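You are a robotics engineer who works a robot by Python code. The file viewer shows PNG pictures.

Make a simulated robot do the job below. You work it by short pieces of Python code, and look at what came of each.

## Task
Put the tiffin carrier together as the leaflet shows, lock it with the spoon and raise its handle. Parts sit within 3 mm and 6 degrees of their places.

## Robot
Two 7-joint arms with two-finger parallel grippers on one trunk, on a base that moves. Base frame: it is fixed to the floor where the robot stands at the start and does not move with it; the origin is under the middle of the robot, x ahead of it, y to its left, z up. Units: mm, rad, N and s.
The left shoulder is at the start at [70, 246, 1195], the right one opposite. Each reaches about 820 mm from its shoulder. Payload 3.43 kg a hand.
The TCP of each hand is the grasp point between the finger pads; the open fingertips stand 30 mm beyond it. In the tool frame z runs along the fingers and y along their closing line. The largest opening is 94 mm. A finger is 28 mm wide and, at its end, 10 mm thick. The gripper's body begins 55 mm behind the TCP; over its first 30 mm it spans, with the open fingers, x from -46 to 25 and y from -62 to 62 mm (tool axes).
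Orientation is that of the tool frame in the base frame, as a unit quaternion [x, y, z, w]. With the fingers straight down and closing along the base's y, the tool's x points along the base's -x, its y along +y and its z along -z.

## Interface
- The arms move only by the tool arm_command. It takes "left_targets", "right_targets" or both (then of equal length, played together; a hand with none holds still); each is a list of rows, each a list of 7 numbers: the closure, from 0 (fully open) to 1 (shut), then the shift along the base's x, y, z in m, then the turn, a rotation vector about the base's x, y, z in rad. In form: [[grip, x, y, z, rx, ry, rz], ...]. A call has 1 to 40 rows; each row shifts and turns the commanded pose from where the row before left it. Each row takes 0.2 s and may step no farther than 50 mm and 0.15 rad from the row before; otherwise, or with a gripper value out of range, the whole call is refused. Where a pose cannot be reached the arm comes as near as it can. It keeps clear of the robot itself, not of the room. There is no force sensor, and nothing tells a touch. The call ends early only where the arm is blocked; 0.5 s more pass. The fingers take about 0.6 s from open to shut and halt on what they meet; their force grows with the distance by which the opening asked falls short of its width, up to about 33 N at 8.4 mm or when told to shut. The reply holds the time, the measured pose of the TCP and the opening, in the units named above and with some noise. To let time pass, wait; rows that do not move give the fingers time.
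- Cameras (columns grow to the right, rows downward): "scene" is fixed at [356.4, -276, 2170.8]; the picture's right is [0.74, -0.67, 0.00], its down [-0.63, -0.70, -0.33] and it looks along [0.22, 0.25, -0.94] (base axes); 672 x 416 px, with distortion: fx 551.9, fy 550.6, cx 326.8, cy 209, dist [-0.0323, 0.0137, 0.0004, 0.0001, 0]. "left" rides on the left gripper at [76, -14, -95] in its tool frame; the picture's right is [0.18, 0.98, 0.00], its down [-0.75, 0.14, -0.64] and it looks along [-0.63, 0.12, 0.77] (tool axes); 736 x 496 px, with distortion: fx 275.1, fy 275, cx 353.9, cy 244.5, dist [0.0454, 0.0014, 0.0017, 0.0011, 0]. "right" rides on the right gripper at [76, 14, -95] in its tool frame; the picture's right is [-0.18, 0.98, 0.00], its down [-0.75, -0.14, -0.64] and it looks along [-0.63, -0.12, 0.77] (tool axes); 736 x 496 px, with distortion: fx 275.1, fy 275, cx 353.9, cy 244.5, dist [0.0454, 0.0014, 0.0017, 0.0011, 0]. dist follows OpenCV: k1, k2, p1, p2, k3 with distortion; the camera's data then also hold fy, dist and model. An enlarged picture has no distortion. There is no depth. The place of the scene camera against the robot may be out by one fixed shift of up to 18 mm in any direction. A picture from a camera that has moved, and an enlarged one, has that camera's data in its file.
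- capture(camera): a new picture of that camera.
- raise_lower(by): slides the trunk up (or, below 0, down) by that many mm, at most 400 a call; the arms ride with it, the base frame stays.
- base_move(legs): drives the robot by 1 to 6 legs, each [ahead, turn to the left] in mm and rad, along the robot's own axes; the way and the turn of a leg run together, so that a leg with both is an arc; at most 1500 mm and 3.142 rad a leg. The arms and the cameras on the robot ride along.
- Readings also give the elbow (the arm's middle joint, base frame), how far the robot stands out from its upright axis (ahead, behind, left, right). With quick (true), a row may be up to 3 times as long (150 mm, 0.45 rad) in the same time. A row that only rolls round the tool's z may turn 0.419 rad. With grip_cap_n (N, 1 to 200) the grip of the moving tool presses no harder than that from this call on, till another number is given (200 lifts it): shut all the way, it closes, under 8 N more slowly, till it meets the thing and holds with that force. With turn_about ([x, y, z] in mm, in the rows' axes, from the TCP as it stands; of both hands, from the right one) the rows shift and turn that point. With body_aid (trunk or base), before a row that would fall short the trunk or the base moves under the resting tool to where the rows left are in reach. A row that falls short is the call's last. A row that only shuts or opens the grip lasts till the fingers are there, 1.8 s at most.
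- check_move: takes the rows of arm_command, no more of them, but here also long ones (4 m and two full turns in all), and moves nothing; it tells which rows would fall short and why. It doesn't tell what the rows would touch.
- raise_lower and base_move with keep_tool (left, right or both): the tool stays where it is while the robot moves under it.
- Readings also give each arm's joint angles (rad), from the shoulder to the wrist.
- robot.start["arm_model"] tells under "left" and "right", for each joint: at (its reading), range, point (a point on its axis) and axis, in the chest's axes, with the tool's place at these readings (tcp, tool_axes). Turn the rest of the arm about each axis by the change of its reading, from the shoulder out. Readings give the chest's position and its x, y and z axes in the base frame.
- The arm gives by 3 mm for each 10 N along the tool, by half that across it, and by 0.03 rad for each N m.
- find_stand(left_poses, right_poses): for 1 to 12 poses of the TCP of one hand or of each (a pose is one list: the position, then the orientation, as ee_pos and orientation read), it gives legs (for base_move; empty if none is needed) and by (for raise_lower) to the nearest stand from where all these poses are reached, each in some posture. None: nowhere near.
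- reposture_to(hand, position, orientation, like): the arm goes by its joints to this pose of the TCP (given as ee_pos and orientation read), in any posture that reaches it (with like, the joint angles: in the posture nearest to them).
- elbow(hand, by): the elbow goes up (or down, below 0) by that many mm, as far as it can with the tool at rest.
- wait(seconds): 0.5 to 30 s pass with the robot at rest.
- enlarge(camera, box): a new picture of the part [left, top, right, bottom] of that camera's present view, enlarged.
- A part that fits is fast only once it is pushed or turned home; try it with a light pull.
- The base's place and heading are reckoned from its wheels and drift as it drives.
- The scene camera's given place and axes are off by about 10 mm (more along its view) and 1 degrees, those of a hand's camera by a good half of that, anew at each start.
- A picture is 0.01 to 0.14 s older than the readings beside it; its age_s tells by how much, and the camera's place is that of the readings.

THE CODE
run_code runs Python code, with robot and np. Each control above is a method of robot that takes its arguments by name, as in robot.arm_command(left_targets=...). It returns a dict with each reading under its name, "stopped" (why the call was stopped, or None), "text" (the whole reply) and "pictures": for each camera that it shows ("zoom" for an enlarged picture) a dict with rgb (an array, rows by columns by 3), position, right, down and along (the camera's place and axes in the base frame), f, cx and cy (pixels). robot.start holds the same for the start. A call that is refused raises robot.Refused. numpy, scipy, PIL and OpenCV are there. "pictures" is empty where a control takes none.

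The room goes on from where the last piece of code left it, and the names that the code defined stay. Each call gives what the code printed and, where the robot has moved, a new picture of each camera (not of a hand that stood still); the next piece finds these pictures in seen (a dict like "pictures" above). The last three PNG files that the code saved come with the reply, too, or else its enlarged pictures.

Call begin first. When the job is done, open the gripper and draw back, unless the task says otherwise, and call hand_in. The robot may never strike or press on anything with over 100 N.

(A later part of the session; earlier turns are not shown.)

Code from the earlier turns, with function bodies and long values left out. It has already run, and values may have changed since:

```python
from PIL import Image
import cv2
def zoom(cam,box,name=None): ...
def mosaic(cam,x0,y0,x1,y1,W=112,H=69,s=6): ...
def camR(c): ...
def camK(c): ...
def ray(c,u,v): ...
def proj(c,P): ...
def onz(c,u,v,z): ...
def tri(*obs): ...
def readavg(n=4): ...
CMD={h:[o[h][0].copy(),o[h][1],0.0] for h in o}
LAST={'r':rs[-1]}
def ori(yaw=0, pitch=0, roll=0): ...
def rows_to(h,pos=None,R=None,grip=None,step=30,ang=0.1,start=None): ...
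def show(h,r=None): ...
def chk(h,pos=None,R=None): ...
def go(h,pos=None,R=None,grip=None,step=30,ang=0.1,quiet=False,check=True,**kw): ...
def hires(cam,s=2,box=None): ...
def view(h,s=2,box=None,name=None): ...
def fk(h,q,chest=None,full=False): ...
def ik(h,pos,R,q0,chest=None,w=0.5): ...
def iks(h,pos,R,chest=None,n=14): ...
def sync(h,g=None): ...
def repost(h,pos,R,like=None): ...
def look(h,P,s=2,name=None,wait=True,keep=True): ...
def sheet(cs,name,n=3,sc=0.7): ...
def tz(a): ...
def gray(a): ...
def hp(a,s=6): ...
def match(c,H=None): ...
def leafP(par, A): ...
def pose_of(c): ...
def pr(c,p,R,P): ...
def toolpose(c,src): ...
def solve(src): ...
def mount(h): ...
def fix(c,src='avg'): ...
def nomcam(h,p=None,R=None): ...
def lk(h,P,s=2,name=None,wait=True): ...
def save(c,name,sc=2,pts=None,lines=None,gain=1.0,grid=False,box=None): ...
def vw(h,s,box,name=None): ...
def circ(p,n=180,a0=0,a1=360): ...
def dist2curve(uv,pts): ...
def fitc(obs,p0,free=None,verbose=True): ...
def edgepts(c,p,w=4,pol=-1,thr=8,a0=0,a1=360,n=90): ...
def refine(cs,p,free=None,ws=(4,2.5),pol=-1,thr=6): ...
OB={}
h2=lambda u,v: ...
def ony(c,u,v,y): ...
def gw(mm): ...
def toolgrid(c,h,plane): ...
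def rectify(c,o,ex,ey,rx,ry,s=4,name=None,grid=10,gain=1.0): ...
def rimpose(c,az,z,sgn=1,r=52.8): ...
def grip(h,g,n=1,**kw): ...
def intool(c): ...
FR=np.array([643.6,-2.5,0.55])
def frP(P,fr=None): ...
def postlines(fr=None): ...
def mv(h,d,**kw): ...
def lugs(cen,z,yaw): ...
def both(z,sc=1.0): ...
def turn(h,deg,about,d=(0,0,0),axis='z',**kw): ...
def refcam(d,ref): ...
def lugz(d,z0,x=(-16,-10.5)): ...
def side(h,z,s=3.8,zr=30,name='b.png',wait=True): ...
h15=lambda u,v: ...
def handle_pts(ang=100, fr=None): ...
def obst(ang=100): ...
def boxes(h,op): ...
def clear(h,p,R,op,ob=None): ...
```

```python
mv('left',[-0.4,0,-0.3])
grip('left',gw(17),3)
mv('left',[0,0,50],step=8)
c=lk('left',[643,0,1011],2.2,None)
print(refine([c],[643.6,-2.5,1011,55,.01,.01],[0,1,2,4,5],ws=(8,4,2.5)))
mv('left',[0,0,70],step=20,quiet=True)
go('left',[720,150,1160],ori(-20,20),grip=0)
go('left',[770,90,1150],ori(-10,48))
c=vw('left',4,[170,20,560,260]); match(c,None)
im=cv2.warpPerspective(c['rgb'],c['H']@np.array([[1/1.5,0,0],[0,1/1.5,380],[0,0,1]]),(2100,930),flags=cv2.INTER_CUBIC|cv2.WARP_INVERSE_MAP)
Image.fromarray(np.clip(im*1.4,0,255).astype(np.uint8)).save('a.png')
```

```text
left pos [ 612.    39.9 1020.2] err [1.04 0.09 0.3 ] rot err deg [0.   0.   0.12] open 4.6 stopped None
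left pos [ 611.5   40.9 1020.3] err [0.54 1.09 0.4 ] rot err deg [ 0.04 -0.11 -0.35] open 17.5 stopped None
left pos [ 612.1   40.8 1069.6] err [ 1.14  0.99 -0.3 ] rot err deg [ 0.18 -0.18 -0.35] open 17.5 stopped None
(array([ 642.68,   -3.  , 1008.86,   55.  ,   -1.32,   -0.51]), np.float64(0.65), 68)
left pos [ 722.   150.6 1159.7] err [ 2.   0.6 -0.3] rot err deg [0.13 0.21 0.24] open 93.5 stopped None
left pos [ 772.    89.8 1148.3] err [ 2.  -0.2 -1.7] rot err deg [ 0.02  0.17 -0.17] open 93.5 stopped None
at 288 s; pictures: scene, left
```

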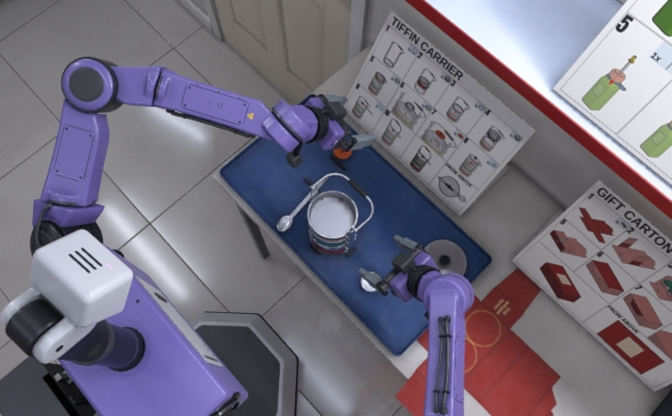

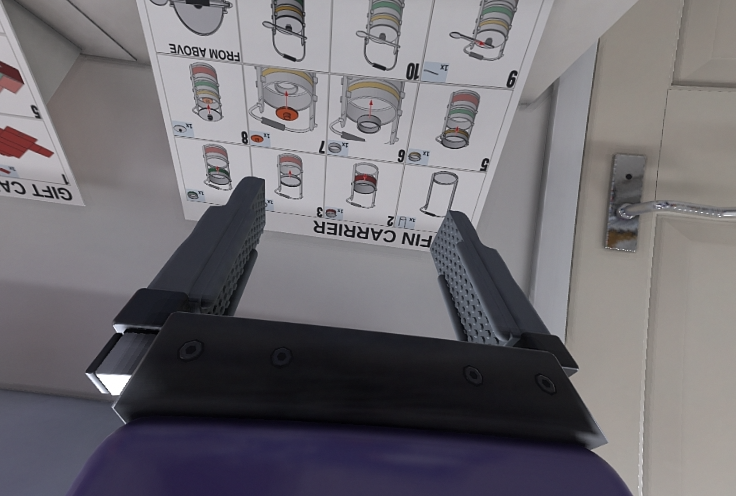

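```python
go('left',[780,70,1140],ori(-10,28))
c=vw('left',4.5,[100,40,540,260]); print(match(c,None))
def leafcrop(x0,y0,x1,y1,s):
    im=cv2.warpPerspective(c['rgb'],c['H']@np.array([[1/s,0,x0],[0,1/s,y0],[0,0,1]]),(int((x1-x0)*s),int((y1-y0)*s)),flags=cv2.INTER_CUBIC|cv2.WARP_INVERSE_MAP)
    return np.clip(im*1.4,0,255).astype(np.uint8)
Image.fromarray(leafcrop(360,385,1040,685,2.2)).save('a.png')
Image.fromarray(leafcrop(20,685,700,985,2.2)).save('b.png')
Image.fromarray(leafcrop(700,685,1390,985,2.2)).save('c.png')
```

```text
left pos [ 781.8   70.8 1139.7] err [ 1.8  0.8 -0.3] rot err deg [-0.09  0.02 -0.07] open 93.5 stopped None
(np.int64(137), 138, np.float32(0.19419663))
at 290 s; pictures: scene, left, a.png, b.png, c.png
```

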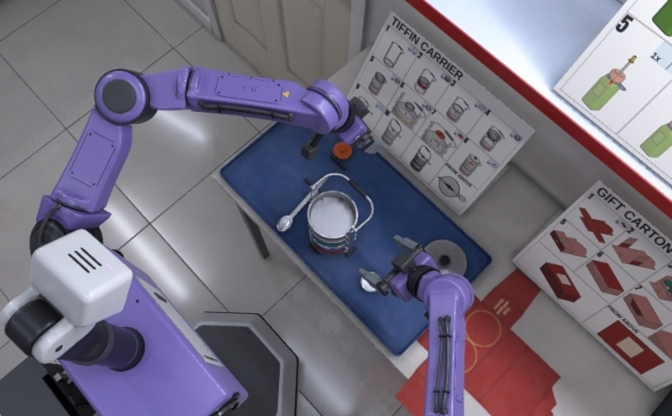

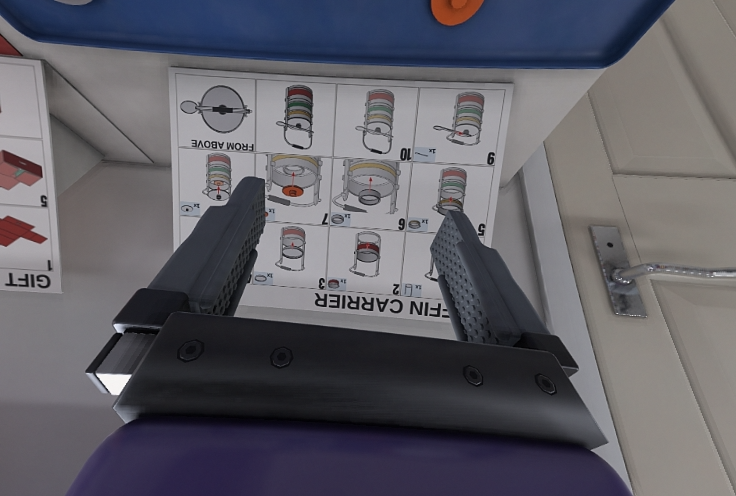

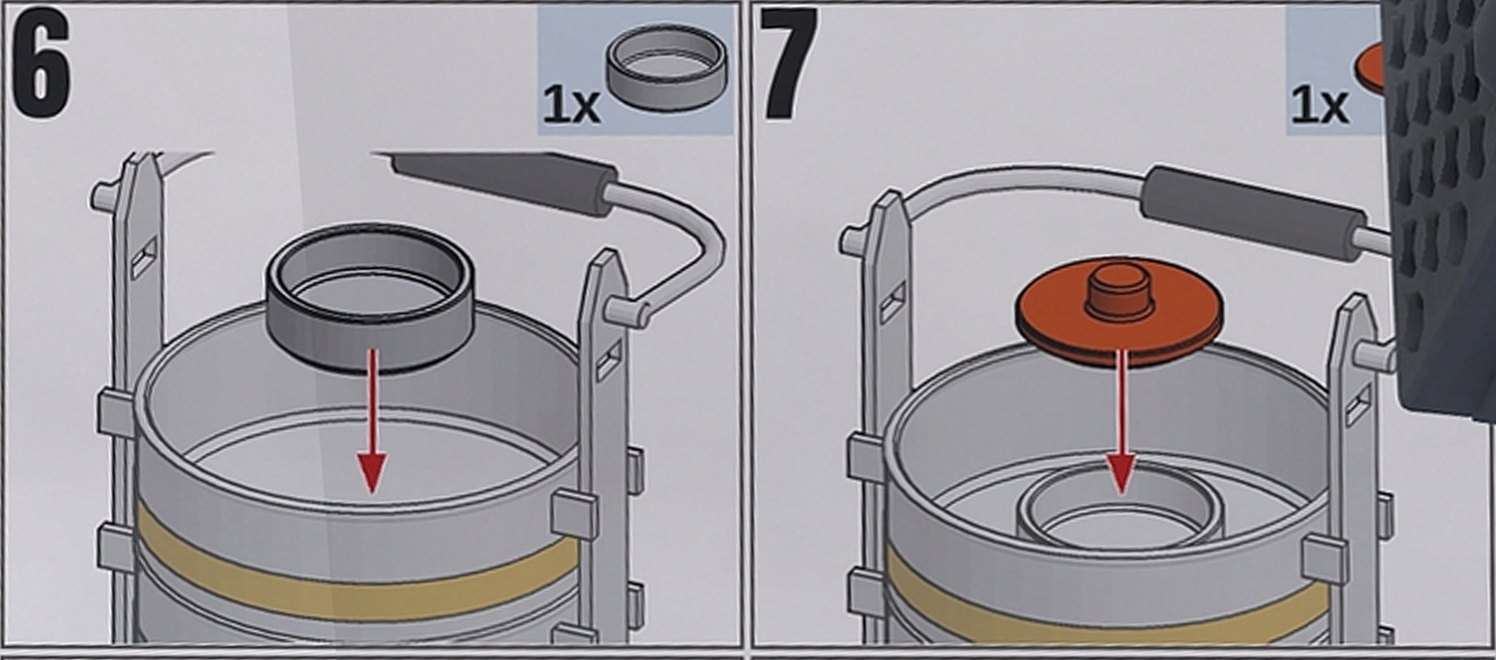

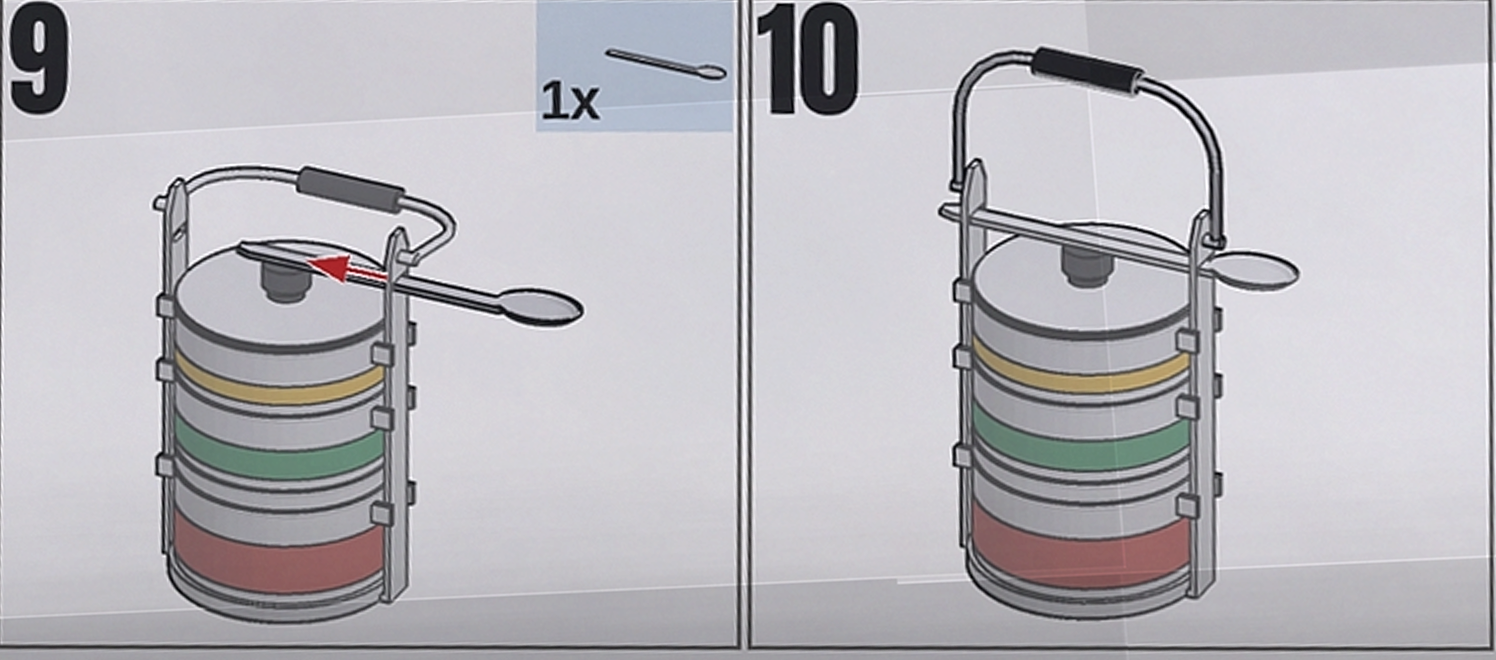

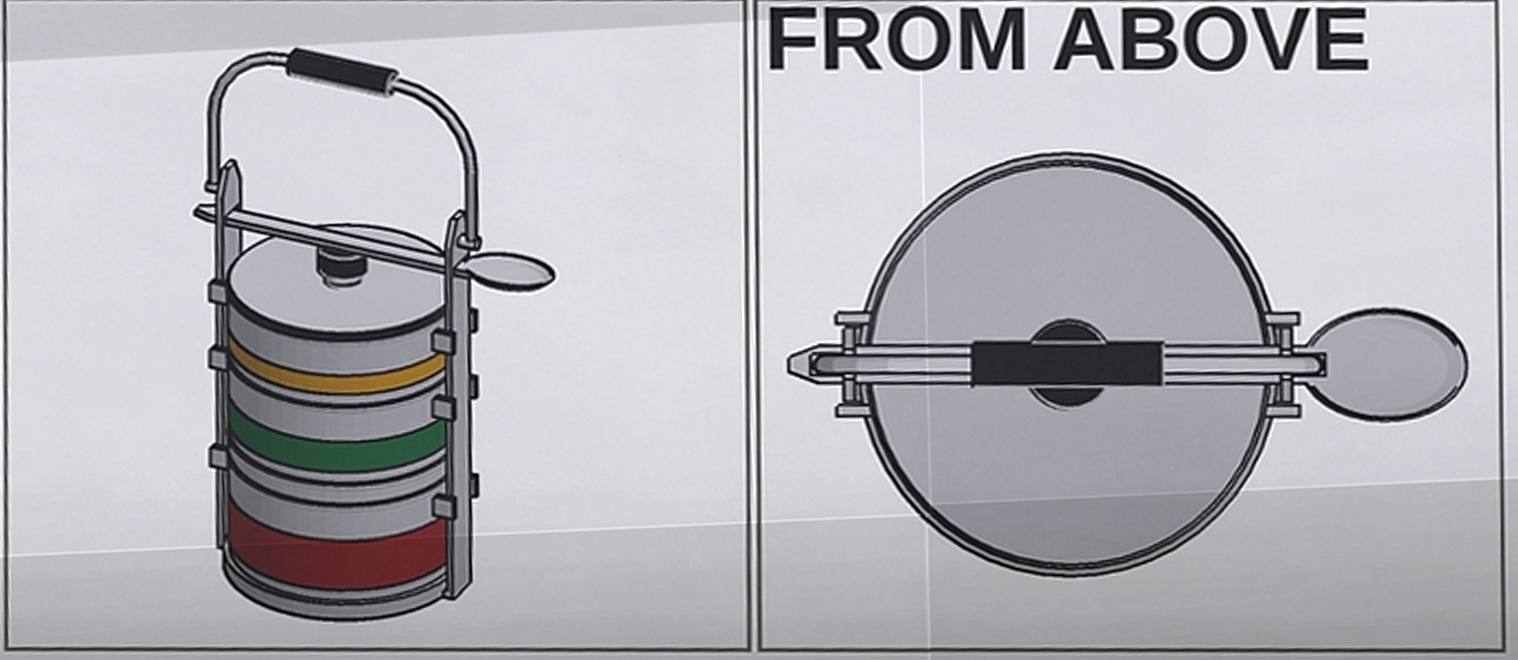

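```python
go('left',[700,220,1150],ori(-60,30),quiet=True)
go('left',[660,190,1110],ori(-90,35))
go('right',[625.7,-153,1000],ori(90,0),grip=gw(62))
go('right',[625.7,-153,935],step=15)
c=lk('right',[625.7,-153,880],4)
cu=refine([c],OB['cup'],[0,1,2],ws=(12,6,3)); print(cu,OB['cup'],refine([c],OB['cup'],[0,1,3],ws=(12,6,3)))
save(c,'a.png',1.5,lines=[circ(cu[0])])
d=lk('left',[644,0,1000],3,None,False)
ye=refine([d],[644,-2.5,1011,55],[0,1,2],ws=(6,3,2));print(ye); save(d,'b.png',1.5,lines=[circ(ye[0],60,0,90)])
```

```text
left pos [ 661.6  191.5 1109.2] err [ 1.6  1.5 -0.8] rot err deg [ 0.13 -0.2  -0.11] open 93.5 stopped None
right pos [ 626.8 -151.8  999.9] err [ 1.1  1.2 -0.1] rot err deg [ 0.16 -0.16  0.  ] open 62.0 stopped None
right pos [ 625.9 -153.3  935.1] err [ 0.2 -0.3  0.1] rot err deg [ 0.24 -0.08  0.08] open 62.0 stopped None
(array([ 625.84, -153.71,  881.99,   23.63]), np.float64(0.89), 88) [ 625.65 -152.97  880.65   23.63] (array([ 625.92, -153.07,  880.65,   23.83]), np.float64(0.89), 88)
(array([ 644.22,   -3.07, 1012.28,   55.  ]), np.float64(0.68), 71)
at 298 s; pictures: scene, right, left, a.png, b.png
```

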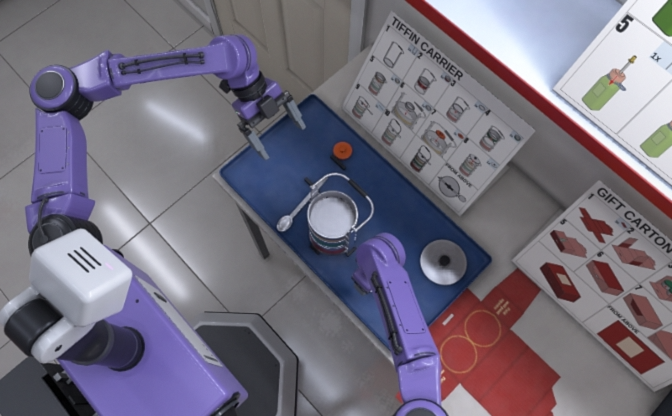

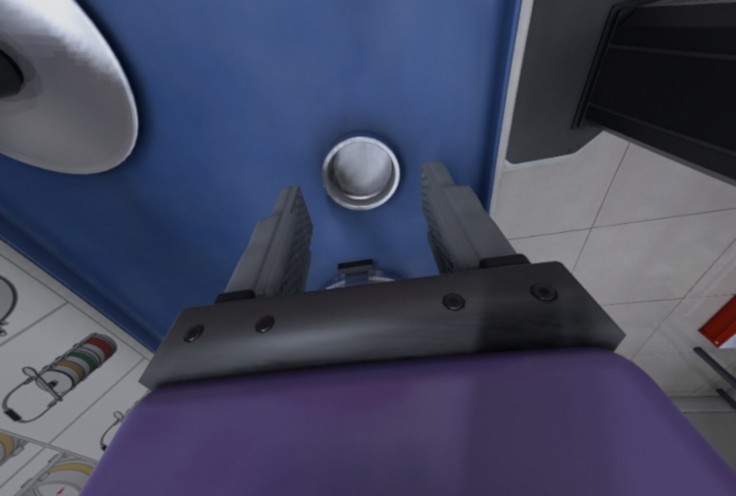

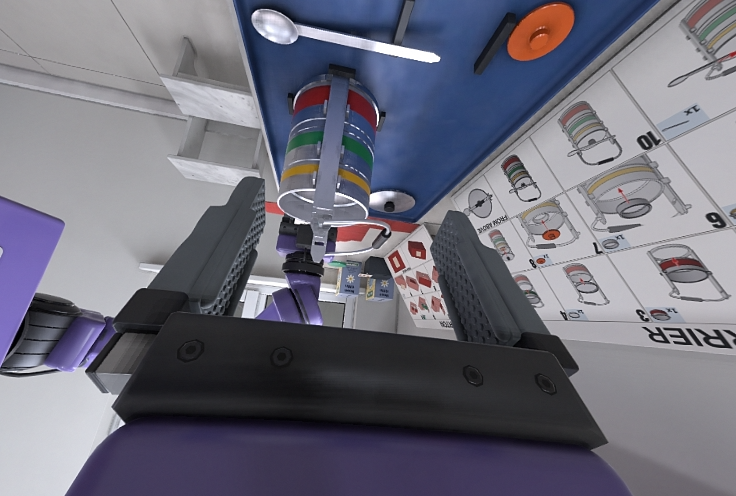

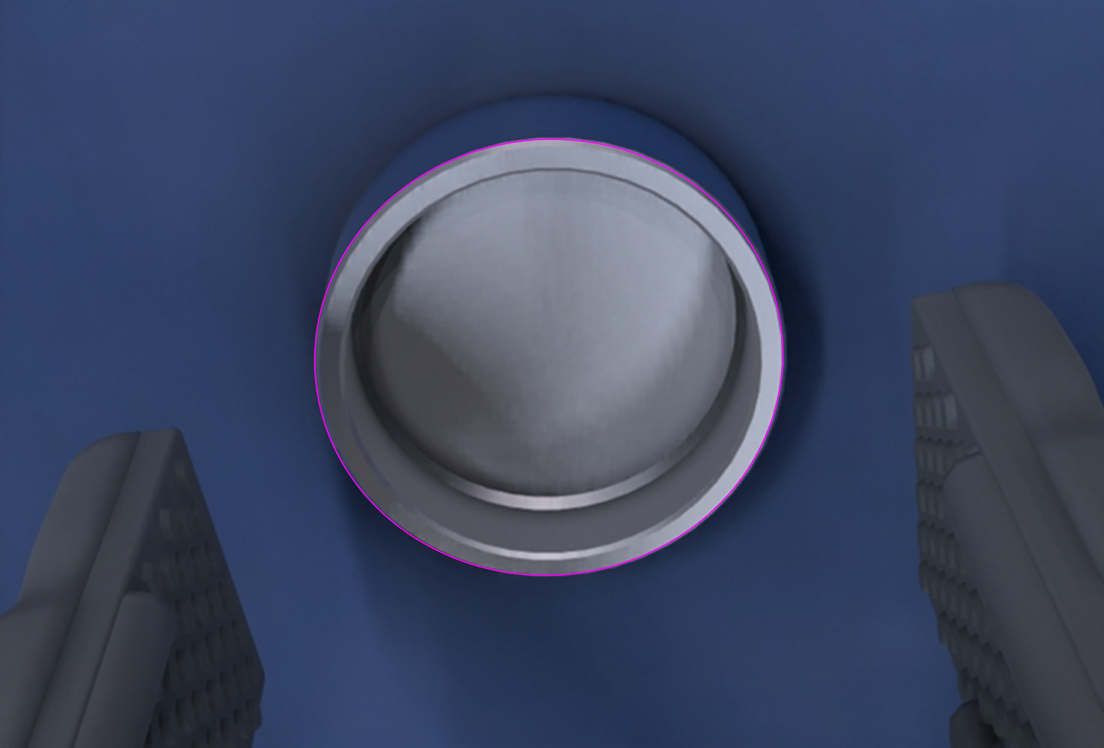

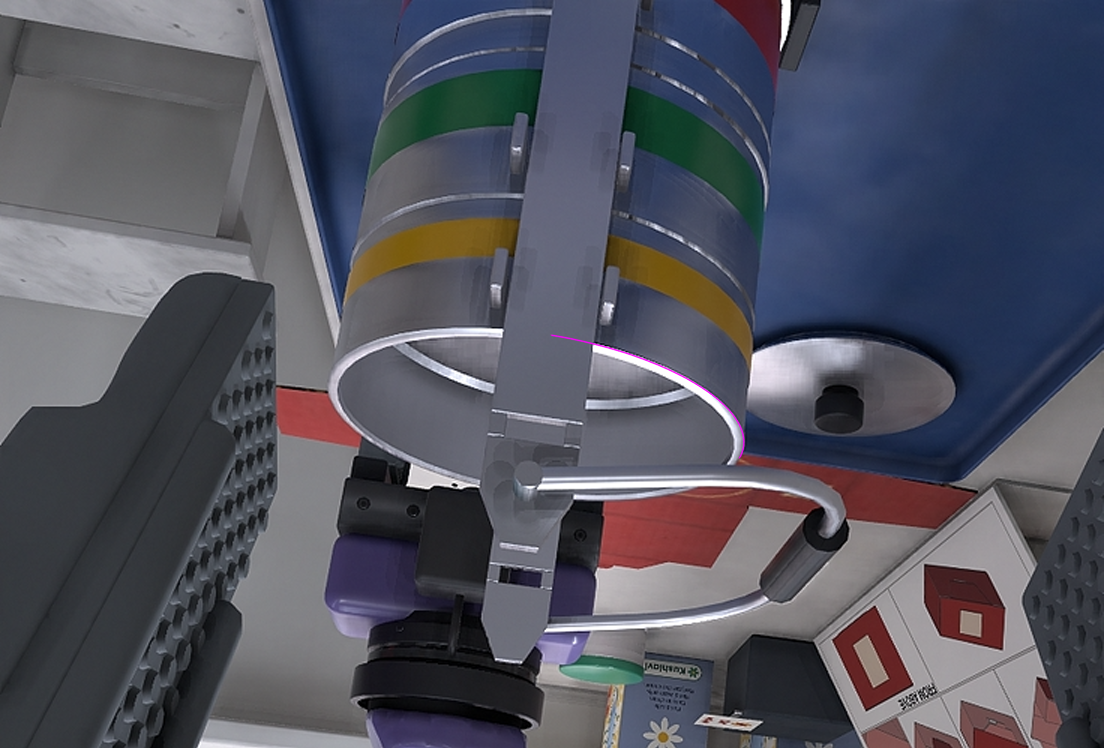

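```python
go('right',[625.7,-153.2,898.5],step=8)
grip('right',gw(54)); grip('right',1.0,5,grip_cap_n=15); LAST['r']=robot.wait(seconds=0.7); show('right')
c0=lk('right',[625.7,-153,880],4); cu0=refine([c0],[625.8,-153.1,881,23.8],[0,1,2],ws=(14,6,3)); print(cu0,c0['T'][0])
mv('right',[0,0,25],step=6)
c1=lk('right',[625.7,-153,905],4); cu=refine([c1],cu0[0]+[0,0,25,0],[0,1,2],ws=(14,6,3)); print(cu,c1['T'][0])
Image.fromarray(np.hstack([c0['rgb'],save(c1,None,1,lines=[circ(cu[0])])])).save('a.png')
```

```text
right pos [ 625.2 -153.7  898.8] err [-0.5 -0.5  0.3] rot err deg [ 0.24 -0.08  0.08] open 62.0 stopped None
right pos [ 625.2 -153.8  898.7] err [-0.5 -0.6  0.2] rot err deg [ 0.24 -0.08  0.08] open 54.1 stopped None
right pos [ 625.2 -153.3  898.6] err [-0.5 -0.1  0.1] rot err deg [ 0.32 -0.   -0.08] open 47.5 stopped None
right pos [ 625.2 -153.3  898.6] err [-0.5 -0.1  0.1] rot err deg [ 0.32 -0.   -0.08] open 47.5 stopped None
(array([ 625.07, -153.54,  881.18,   23.8 ]), np.float64(1.0), 78) [ 625.17 -153.25  898.29]
right pos [ 625.6 -152.9  922.9] err [-0.1  0.3 -0.6] rot err deg [ 0.32 -0.16 -0.16] open 47.5 stopped None
(array([ 625.64, -153.79,  905.34,   23.8 ]), np.float64(1.01), 76) [ 625.7  -153.5   922.46]
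at 305 s; pictures: scene, right, a.png
```

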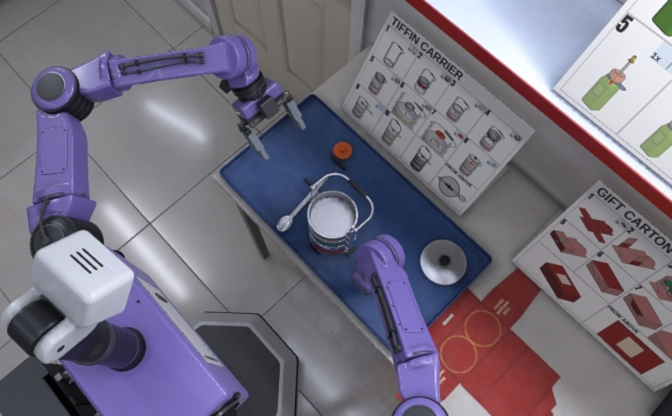

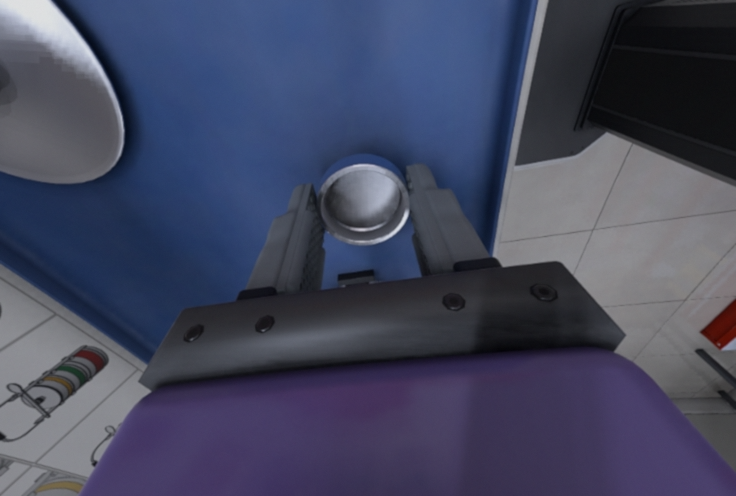

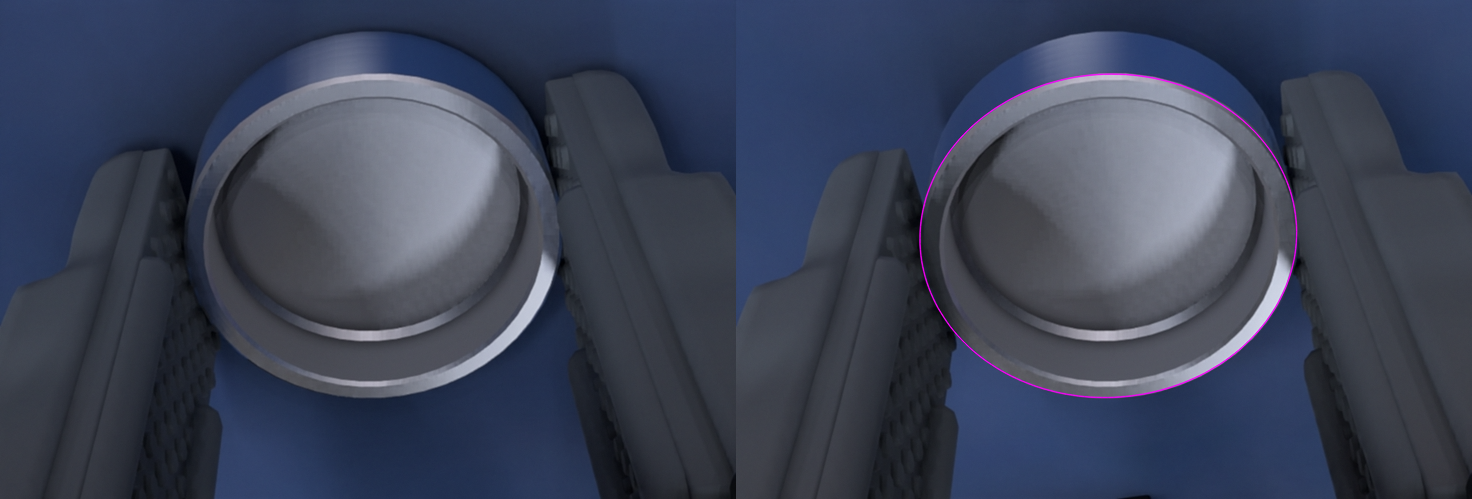

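```python
go('right',[625.7,-153.2,1125],step=25,quiet=True)
go('right',[644,-2.5,1125],step=20,quiet=True)
go('right',[644,-2.5,1035],step=12)
c=vw('right',3,[200,80,520,300])
ye=refine([c],[644,-2.5,1011.5,55],[0,1,2],ws=(12,6,3));print(ye,c['T'][0])
q=ye[0]
save(c,'a.png',1.5,lines=[circ(q,60,180,360),circ([q[0],q[1],q[2]-29,52.5],40,20,50),circ([q[0],q[1],q[2]-33,49],40,130,160)],gain=1.2)
```

```text
right pos [ 644.2   -2.4 1035.7] err [0.2 0.1 0.7] rot err deg [ 0.16 -0.   -0.08] open 47.5 stopped None
(array([ 644.  ,   -0.91, 1011.19,   55.  ]), np.float64(0.84), 56) [ 643.81   -2.36 1035.15]
at 313 s; pictures: scene, right, a.png
```

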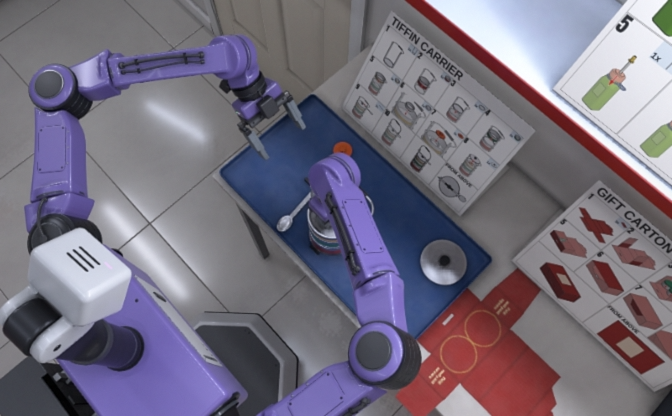

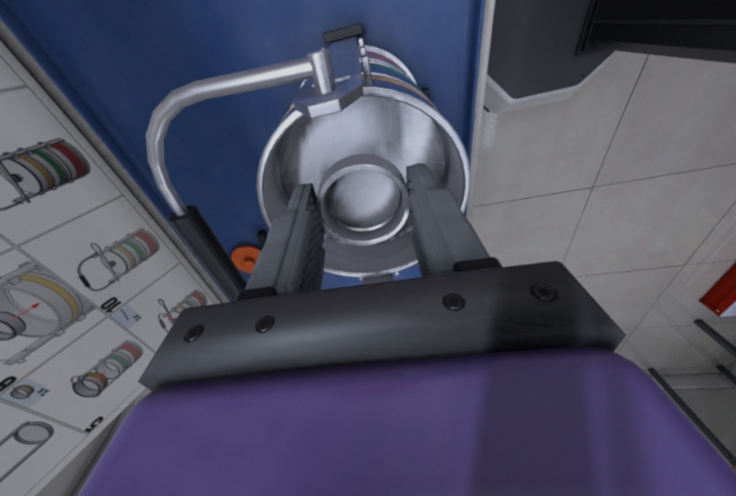

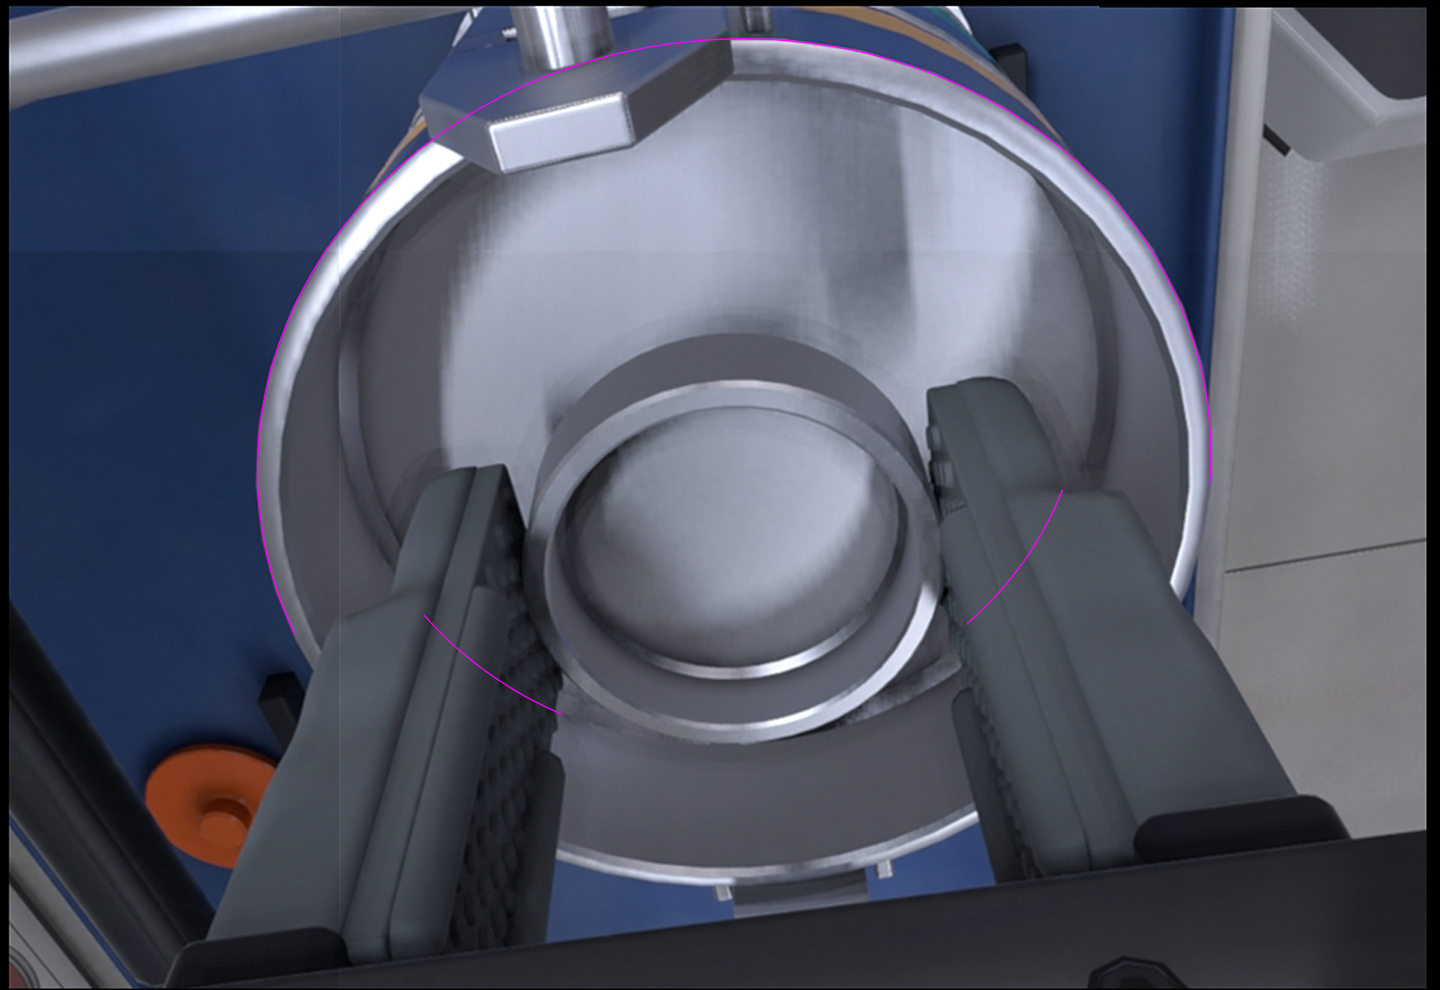

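```python
def shift(i0,i1,s,m=60):
    a=gray(i0).astype(np.float32);b=gray(i1).astype(np.float32)
    cc=cv2.matchTemplate(b,a[m:-m,m:-m],cv2.TM_CCOEFF_NORMED);j,i=np.unravel_index(cc.argmax(),cc.shape)
    return (i-m)/s,-(j-m)/s,round(float(cc.max()),2)
def touchdown(h,obs,P,zs,half=(14,14)):
    ref=lk(obs,P,6); z0=CMD[h][0][2]; prev=None;tot=0
    def rc(d,dz): return rectify(refcam(d,ref),np.array(P)+[0,0,dz],[1,0,0],[0,0,-1],(-half[0],half[0]),(-half[1],half[1]),10,None,0)
    i0=rc(ref,0);ims=[i0]
    for z in zs:
        r=go(h,[*CMD[h][0][:2],z],step=1.5,quiet=True,check=False)
        d=lk(obs,P,6); i1=rc(d,z-z0); sh=shift(i0,i1,10,40); ims.append(i1)
        print(z,'lag',sh,'read',LAST['r'][h+'_ee_pos'])
        if sh[1]>1.1: break
    Image.fromarray(np.hstack(ims)).save('b.png')
    return sh
mv('right',[0.2,1.3,-16],step=5)
touchdown('right','left',[615,24,1085],[1016,1014,1012.5,1011,1009.5,1008,1006.5])
```

```text
right pos [ 643.5   -1.8 1020.7] err [-0.7 -0.6  1.7] rot err deg [ 0.32 -0.16 -0.16] open 47.5 stopped None
1016 lag (np.float64(0.2), np.float64(-0.3), 0.98) read [643.8, -1.0, 1016.9]
1014 lag (np.float64(0.6), np.float64(-0.7), 0.96) read [645.3, -2.1, 1014.9]
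1012.5 lag (np.float64(0.4), np.float64(-0.4), 0.95) read [644.6, -1.1, 1012.9]
1011 lag (np.float64(0.7), np.float64(0.7), 0.95) read [644.7, -1.0, 1012.6]
1009.5 lag (np.float64(1.0), np.float64(1.9), 0.94) read [644.6, -1.0, 1012.5]
at 321 s; pictures: scene, right, b.png
```

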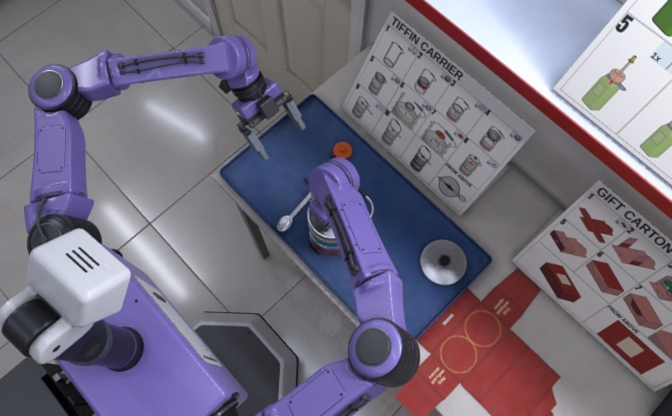

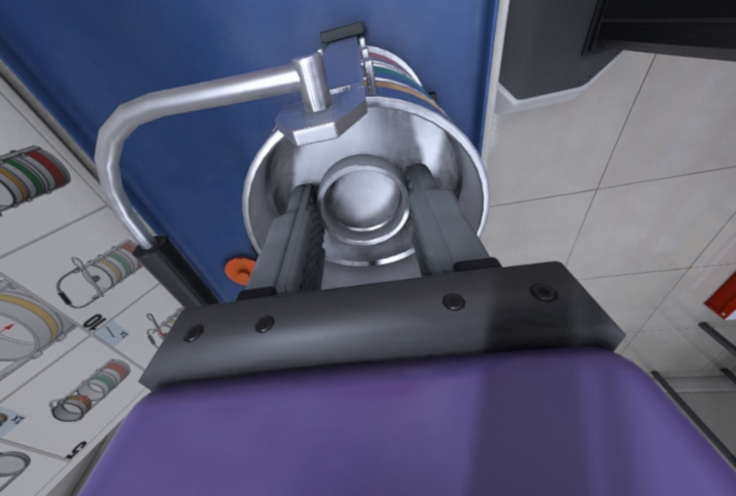

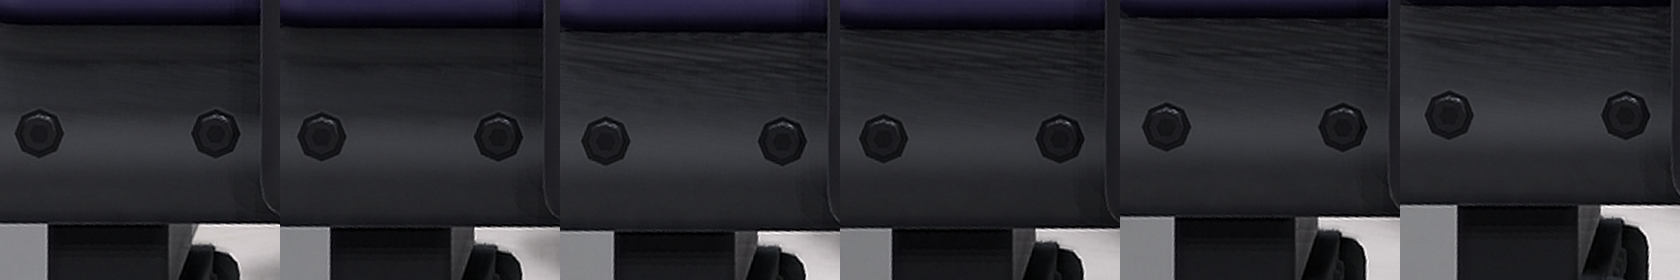

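```python
go('right',[*CMD['right'][0][:2],1011.9],step=1.5)
grip('right',gw(57),3)
mv('right',[0,0,40],step=7)
c=vw('right',3,[230,70,500,270])
ye=refine([c],[644,-1.5,1011.3,55],[0,1,2],ws=(12,6,3));cu=refine([c],[644,-1.5,994.7,23.8],[0,1],ws=(10,6,3));print(ye,cu)
save(c,'a.png',1.5,lines=[circ(ye[0],60,180,360),circ(cu[0],60,180,360)],gain=1.2)
```

```text
right pos [ 644.6   -0.9 1012.6] err [0.4 0.3 0.7] rot err deg [ 0.32 -0.   -0.16] open 47.5 stopped None
right pos [ 643.9   -0.6 1012.6] err [-0.3  0.6  0.7] rot err deg [ 0.16 -0.   -0.08] open 57.6 stopped None
right pos [ 643.5   -1.4 1052.9] err [-0.7 -0.2  1. ] rot err deg [ 0.32 -0.   -0.08] open 57.6 stopped None
(array([ 644.12,   -1.01, 1011.13,   55.  ]), np.float64(0.72), 65) (array([644.67,  -0.97, 994.7 ,  23.8 ]), np.float64(1.07), 71)
at 325 s; pictures: scene, right, a.png
```

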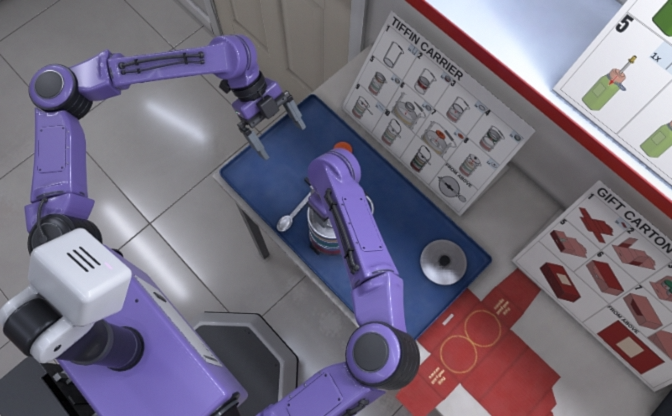

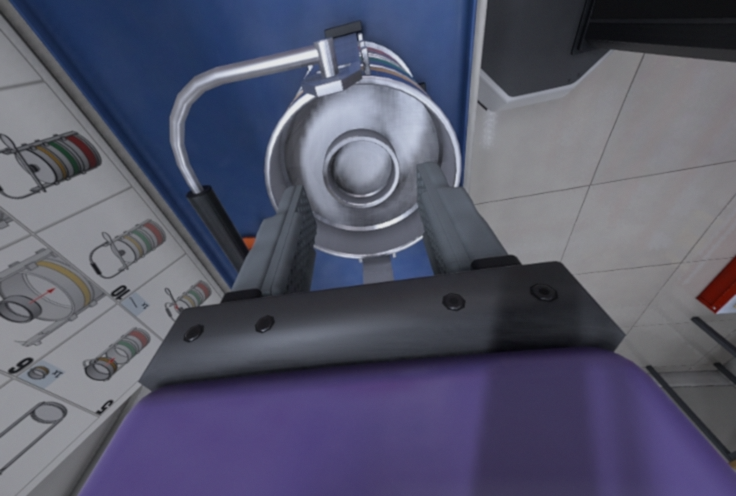

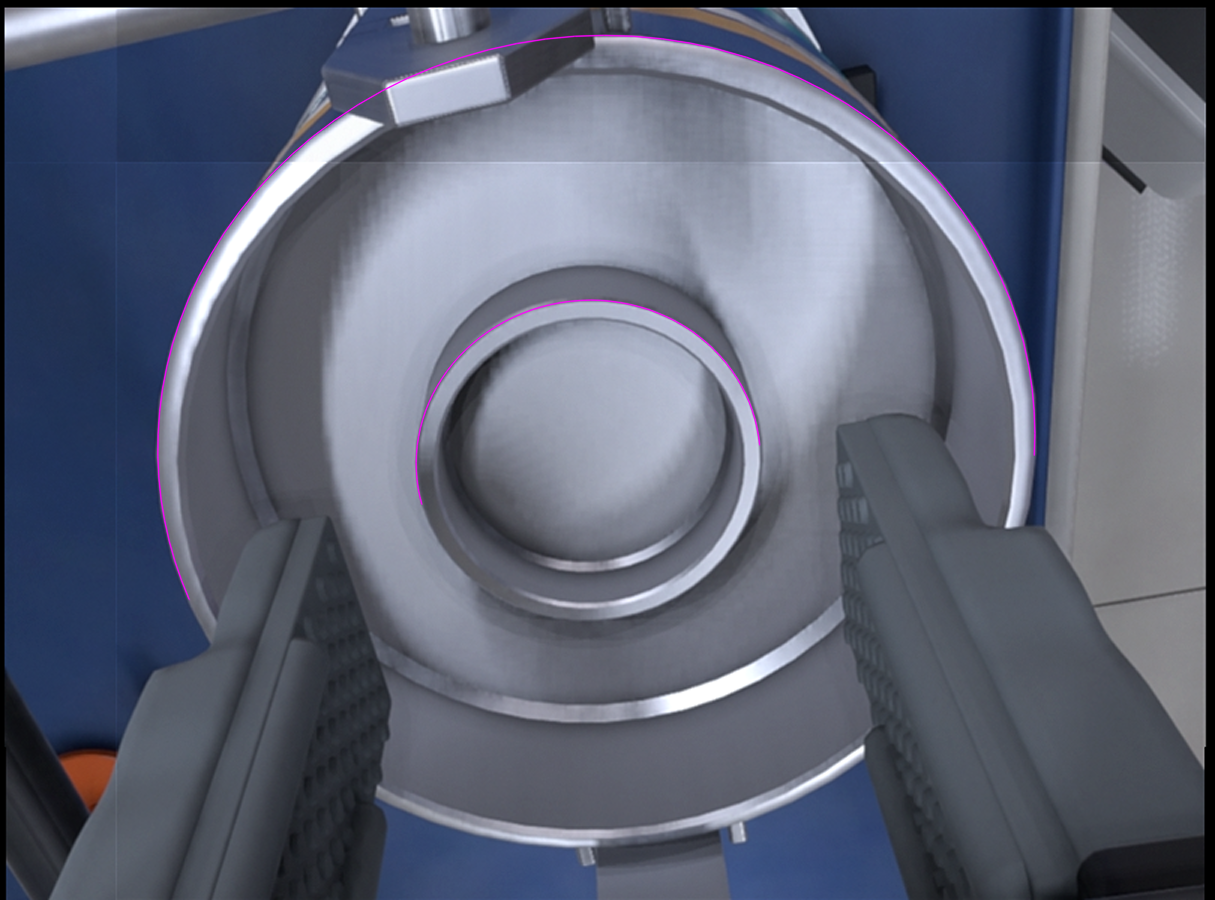

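```python
go('right',[644,-2,1125],step=15,quiet=True)
go('right',[653,-170,1135],quiet=True)
go('right',[653,-170,1135],ori(90,25),grip=0)
print(ik('left',np.array([813.5,140.5,901]),ori(-60),LAST['r']['left_joint angles']))
go('left',[740,210,1060],ori(-60,0),grip=gw(30))
go('left',[813,140.2,1000])
go('left',[813,140.2,930],step=12); print(LAST['r']['left_joint angles'],chk('left',[813,140.2,900])['text'])
c=lk('left',[813.5,140.5,873],4.5)
def refine_col(c,p,free,ws=(14,6,3)):
    d=dict(c); a=c['rgb'].astype(int); g=np.clip((a[...,0]-a[...,2])*2+100,1,255).astype(np.uint8); d['rgb']=np.dstack([g]*3); return refine([d],p,free,ws)
ca=refine_col(c,[813.6,140.5,870,24],[0,1,3]); print(ca)
save(c,'a.png',2,lines=[circ(ca[0]),circ([ca[0][0],ca[0][1],878.5,6.5])],gain=1.3)
```

```text
right pos [ 653.8 -170.1 1136.5] err [ 0.8 -0.1  1.5] rot err deg [ 0.07 -0.22 -0.13] open 93.7 stopped None
(array([ 1.49,  0.04,  1.14,  0.42, -0.73, -1.58, -0.22]), np.float64(0.004558805949525609), np.float64(0.3878598138418137))
left pos [ 740.5  210.1 1058.6] err [ 0.5  0.1 -1.4] rot err deg [ 0.06  0.1  -0.16] open 29.5 stopped None
left pos [814.2 142.3 998.5] err [ 1.2  2.1 -1.5] rot err deg [ 0.11  0.2  -0.  ] open 29.5 stopped None
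left pos [814.9 141.8 929. ] err [ 1.9  1.6 -1. ] rot err deg [ 0.1  -0.06 -0.  ] open 29.5 stopped None
[1.564, 0.077, 1.138, 0.513, -0.707, -1.621, -0.168] every row is in reach
(array([814.32, 140.39, 870.  ,  24.27]), np.float64(1.46), 63)
at 336 s; pictures: scene, right, left, a.png
```

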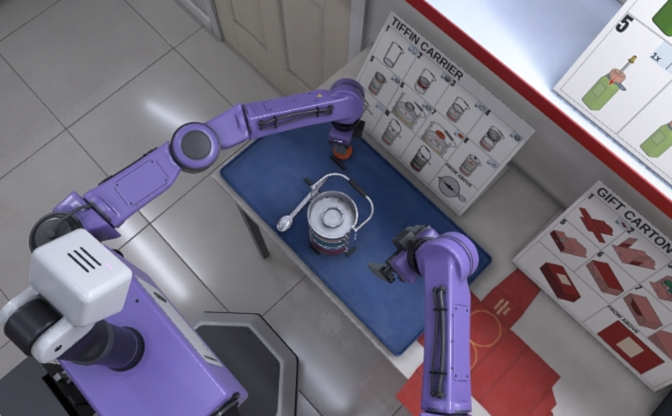

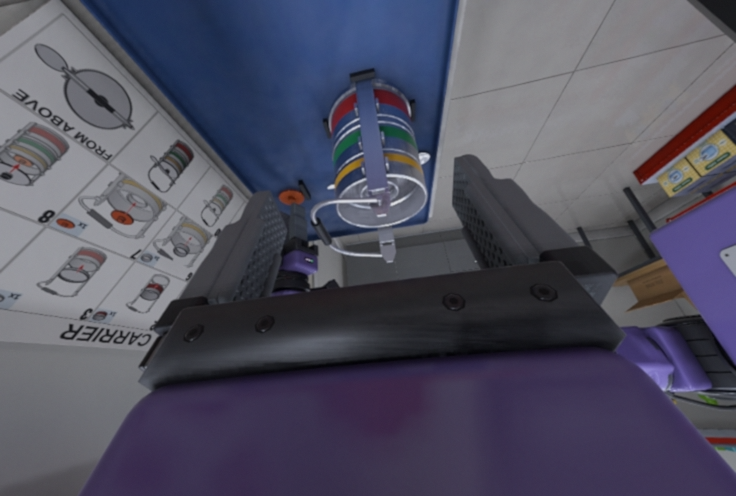

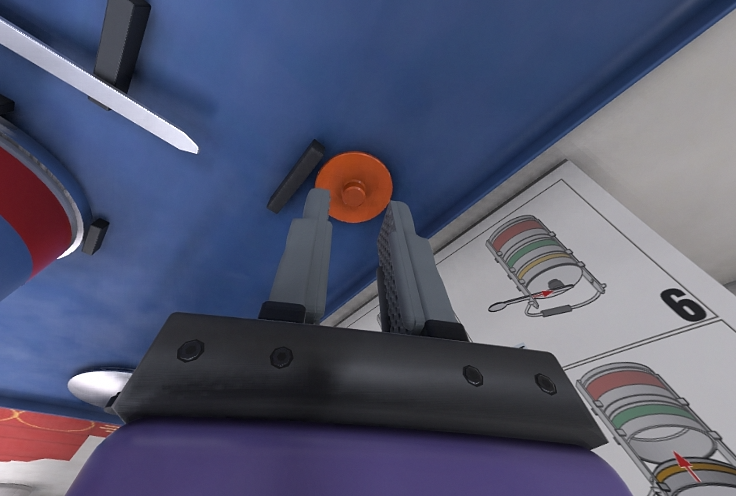

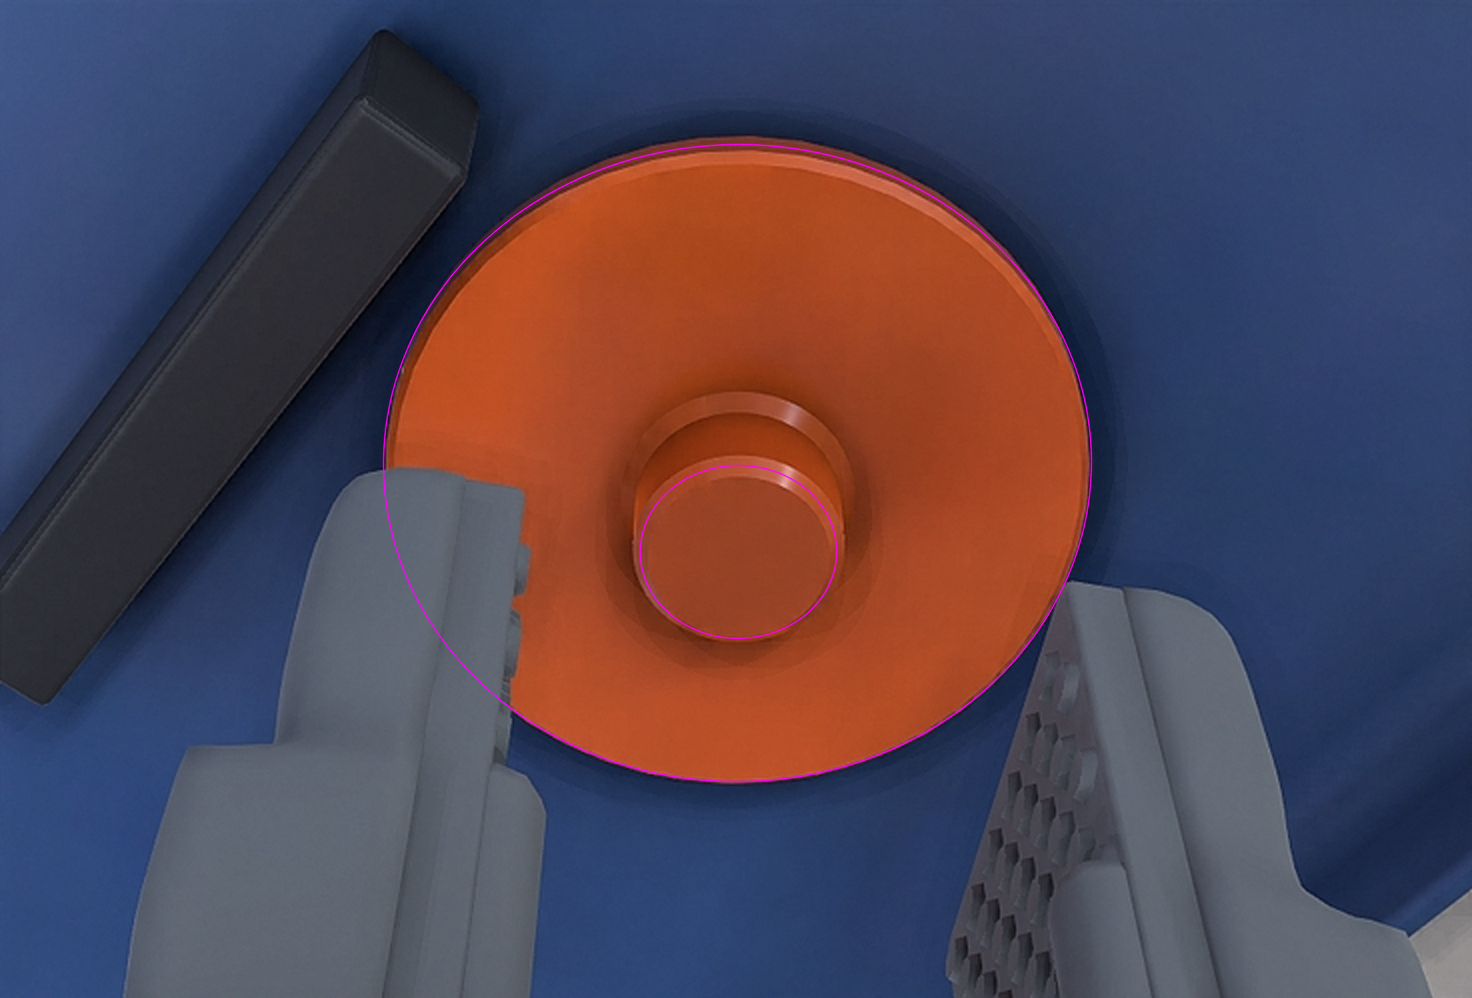

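```python
off=c['T'][0]-CMD['left'][0]; print(off)
go('left',np.array([814.2,140.6,915])-off,ori(-90),grip=gw(22),step=5)
c=lk('left',[814,140.5,873],4.5); ca=refine_col(c,[814.2,140.5,870,24.2],[0,1]); print(ca,c['T'][0])
off=c['T'][0]-CMD['left'][0]
go('left',np.array([ca[0][0],ca[0][1],901.5])-off,step=3)
grip('left',1.0,6,grip_cap_n=15); LAST['r']=robot.wait(seconds=0.7); show('left')
c0=lk('left',[814,140.5,873],4.5)
mv('left',[0,0,20],step=4)
c1=lk('left',[814,140.5,893],4.5)
print(c0['T'][0],c1['T'][0])
Image.fromarray(np.hstack([c0['rgb'],c1['rgb']])).save('a.png')
d=lk('right',[814,140.5,893],6,'b.png',False)
```

```text
[ 1.14  0.51 -0.78]
left pos [815.7 140.8 913.2] err [ 2.64  0.71 -2.58] rot err deg [-0.08  0.08 -0.32] open 22.6 stopped None
(array([814.09, 140.64, 870.  ,  24.2 ]), np.float64(1.31), 41) [814.21 140.08 914.04]
left pos [815.7 140.5 901. ] err [ 2.75 -0.14 -2.24] rot err deg [-0.    0.16 -0.08] open 22.6 stopped None
left pos [815.5 140.3 900.5] err [ 2.55 -0.34 -2.74] rot err deg [ 0.4  -0.08 -0.24] open 12.9 stopped None
left pos [815.5 140.2 900.5] err [ 2.55 -0.44 -2.74] rot err deg [ 0.4  -0.08 -0.24] open 12.9 stopped None
left pos [814.4 142.6 921.5] err [ 1.45  1.96 -1.74] rot err deg [ 0.4  -0.08 -0.24] open 12.9 stopped None
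[814.28 140.23 901.29] [813.64 141.44 921.84]
at 345 s; pictures: scene, left, a.png, b.png
```

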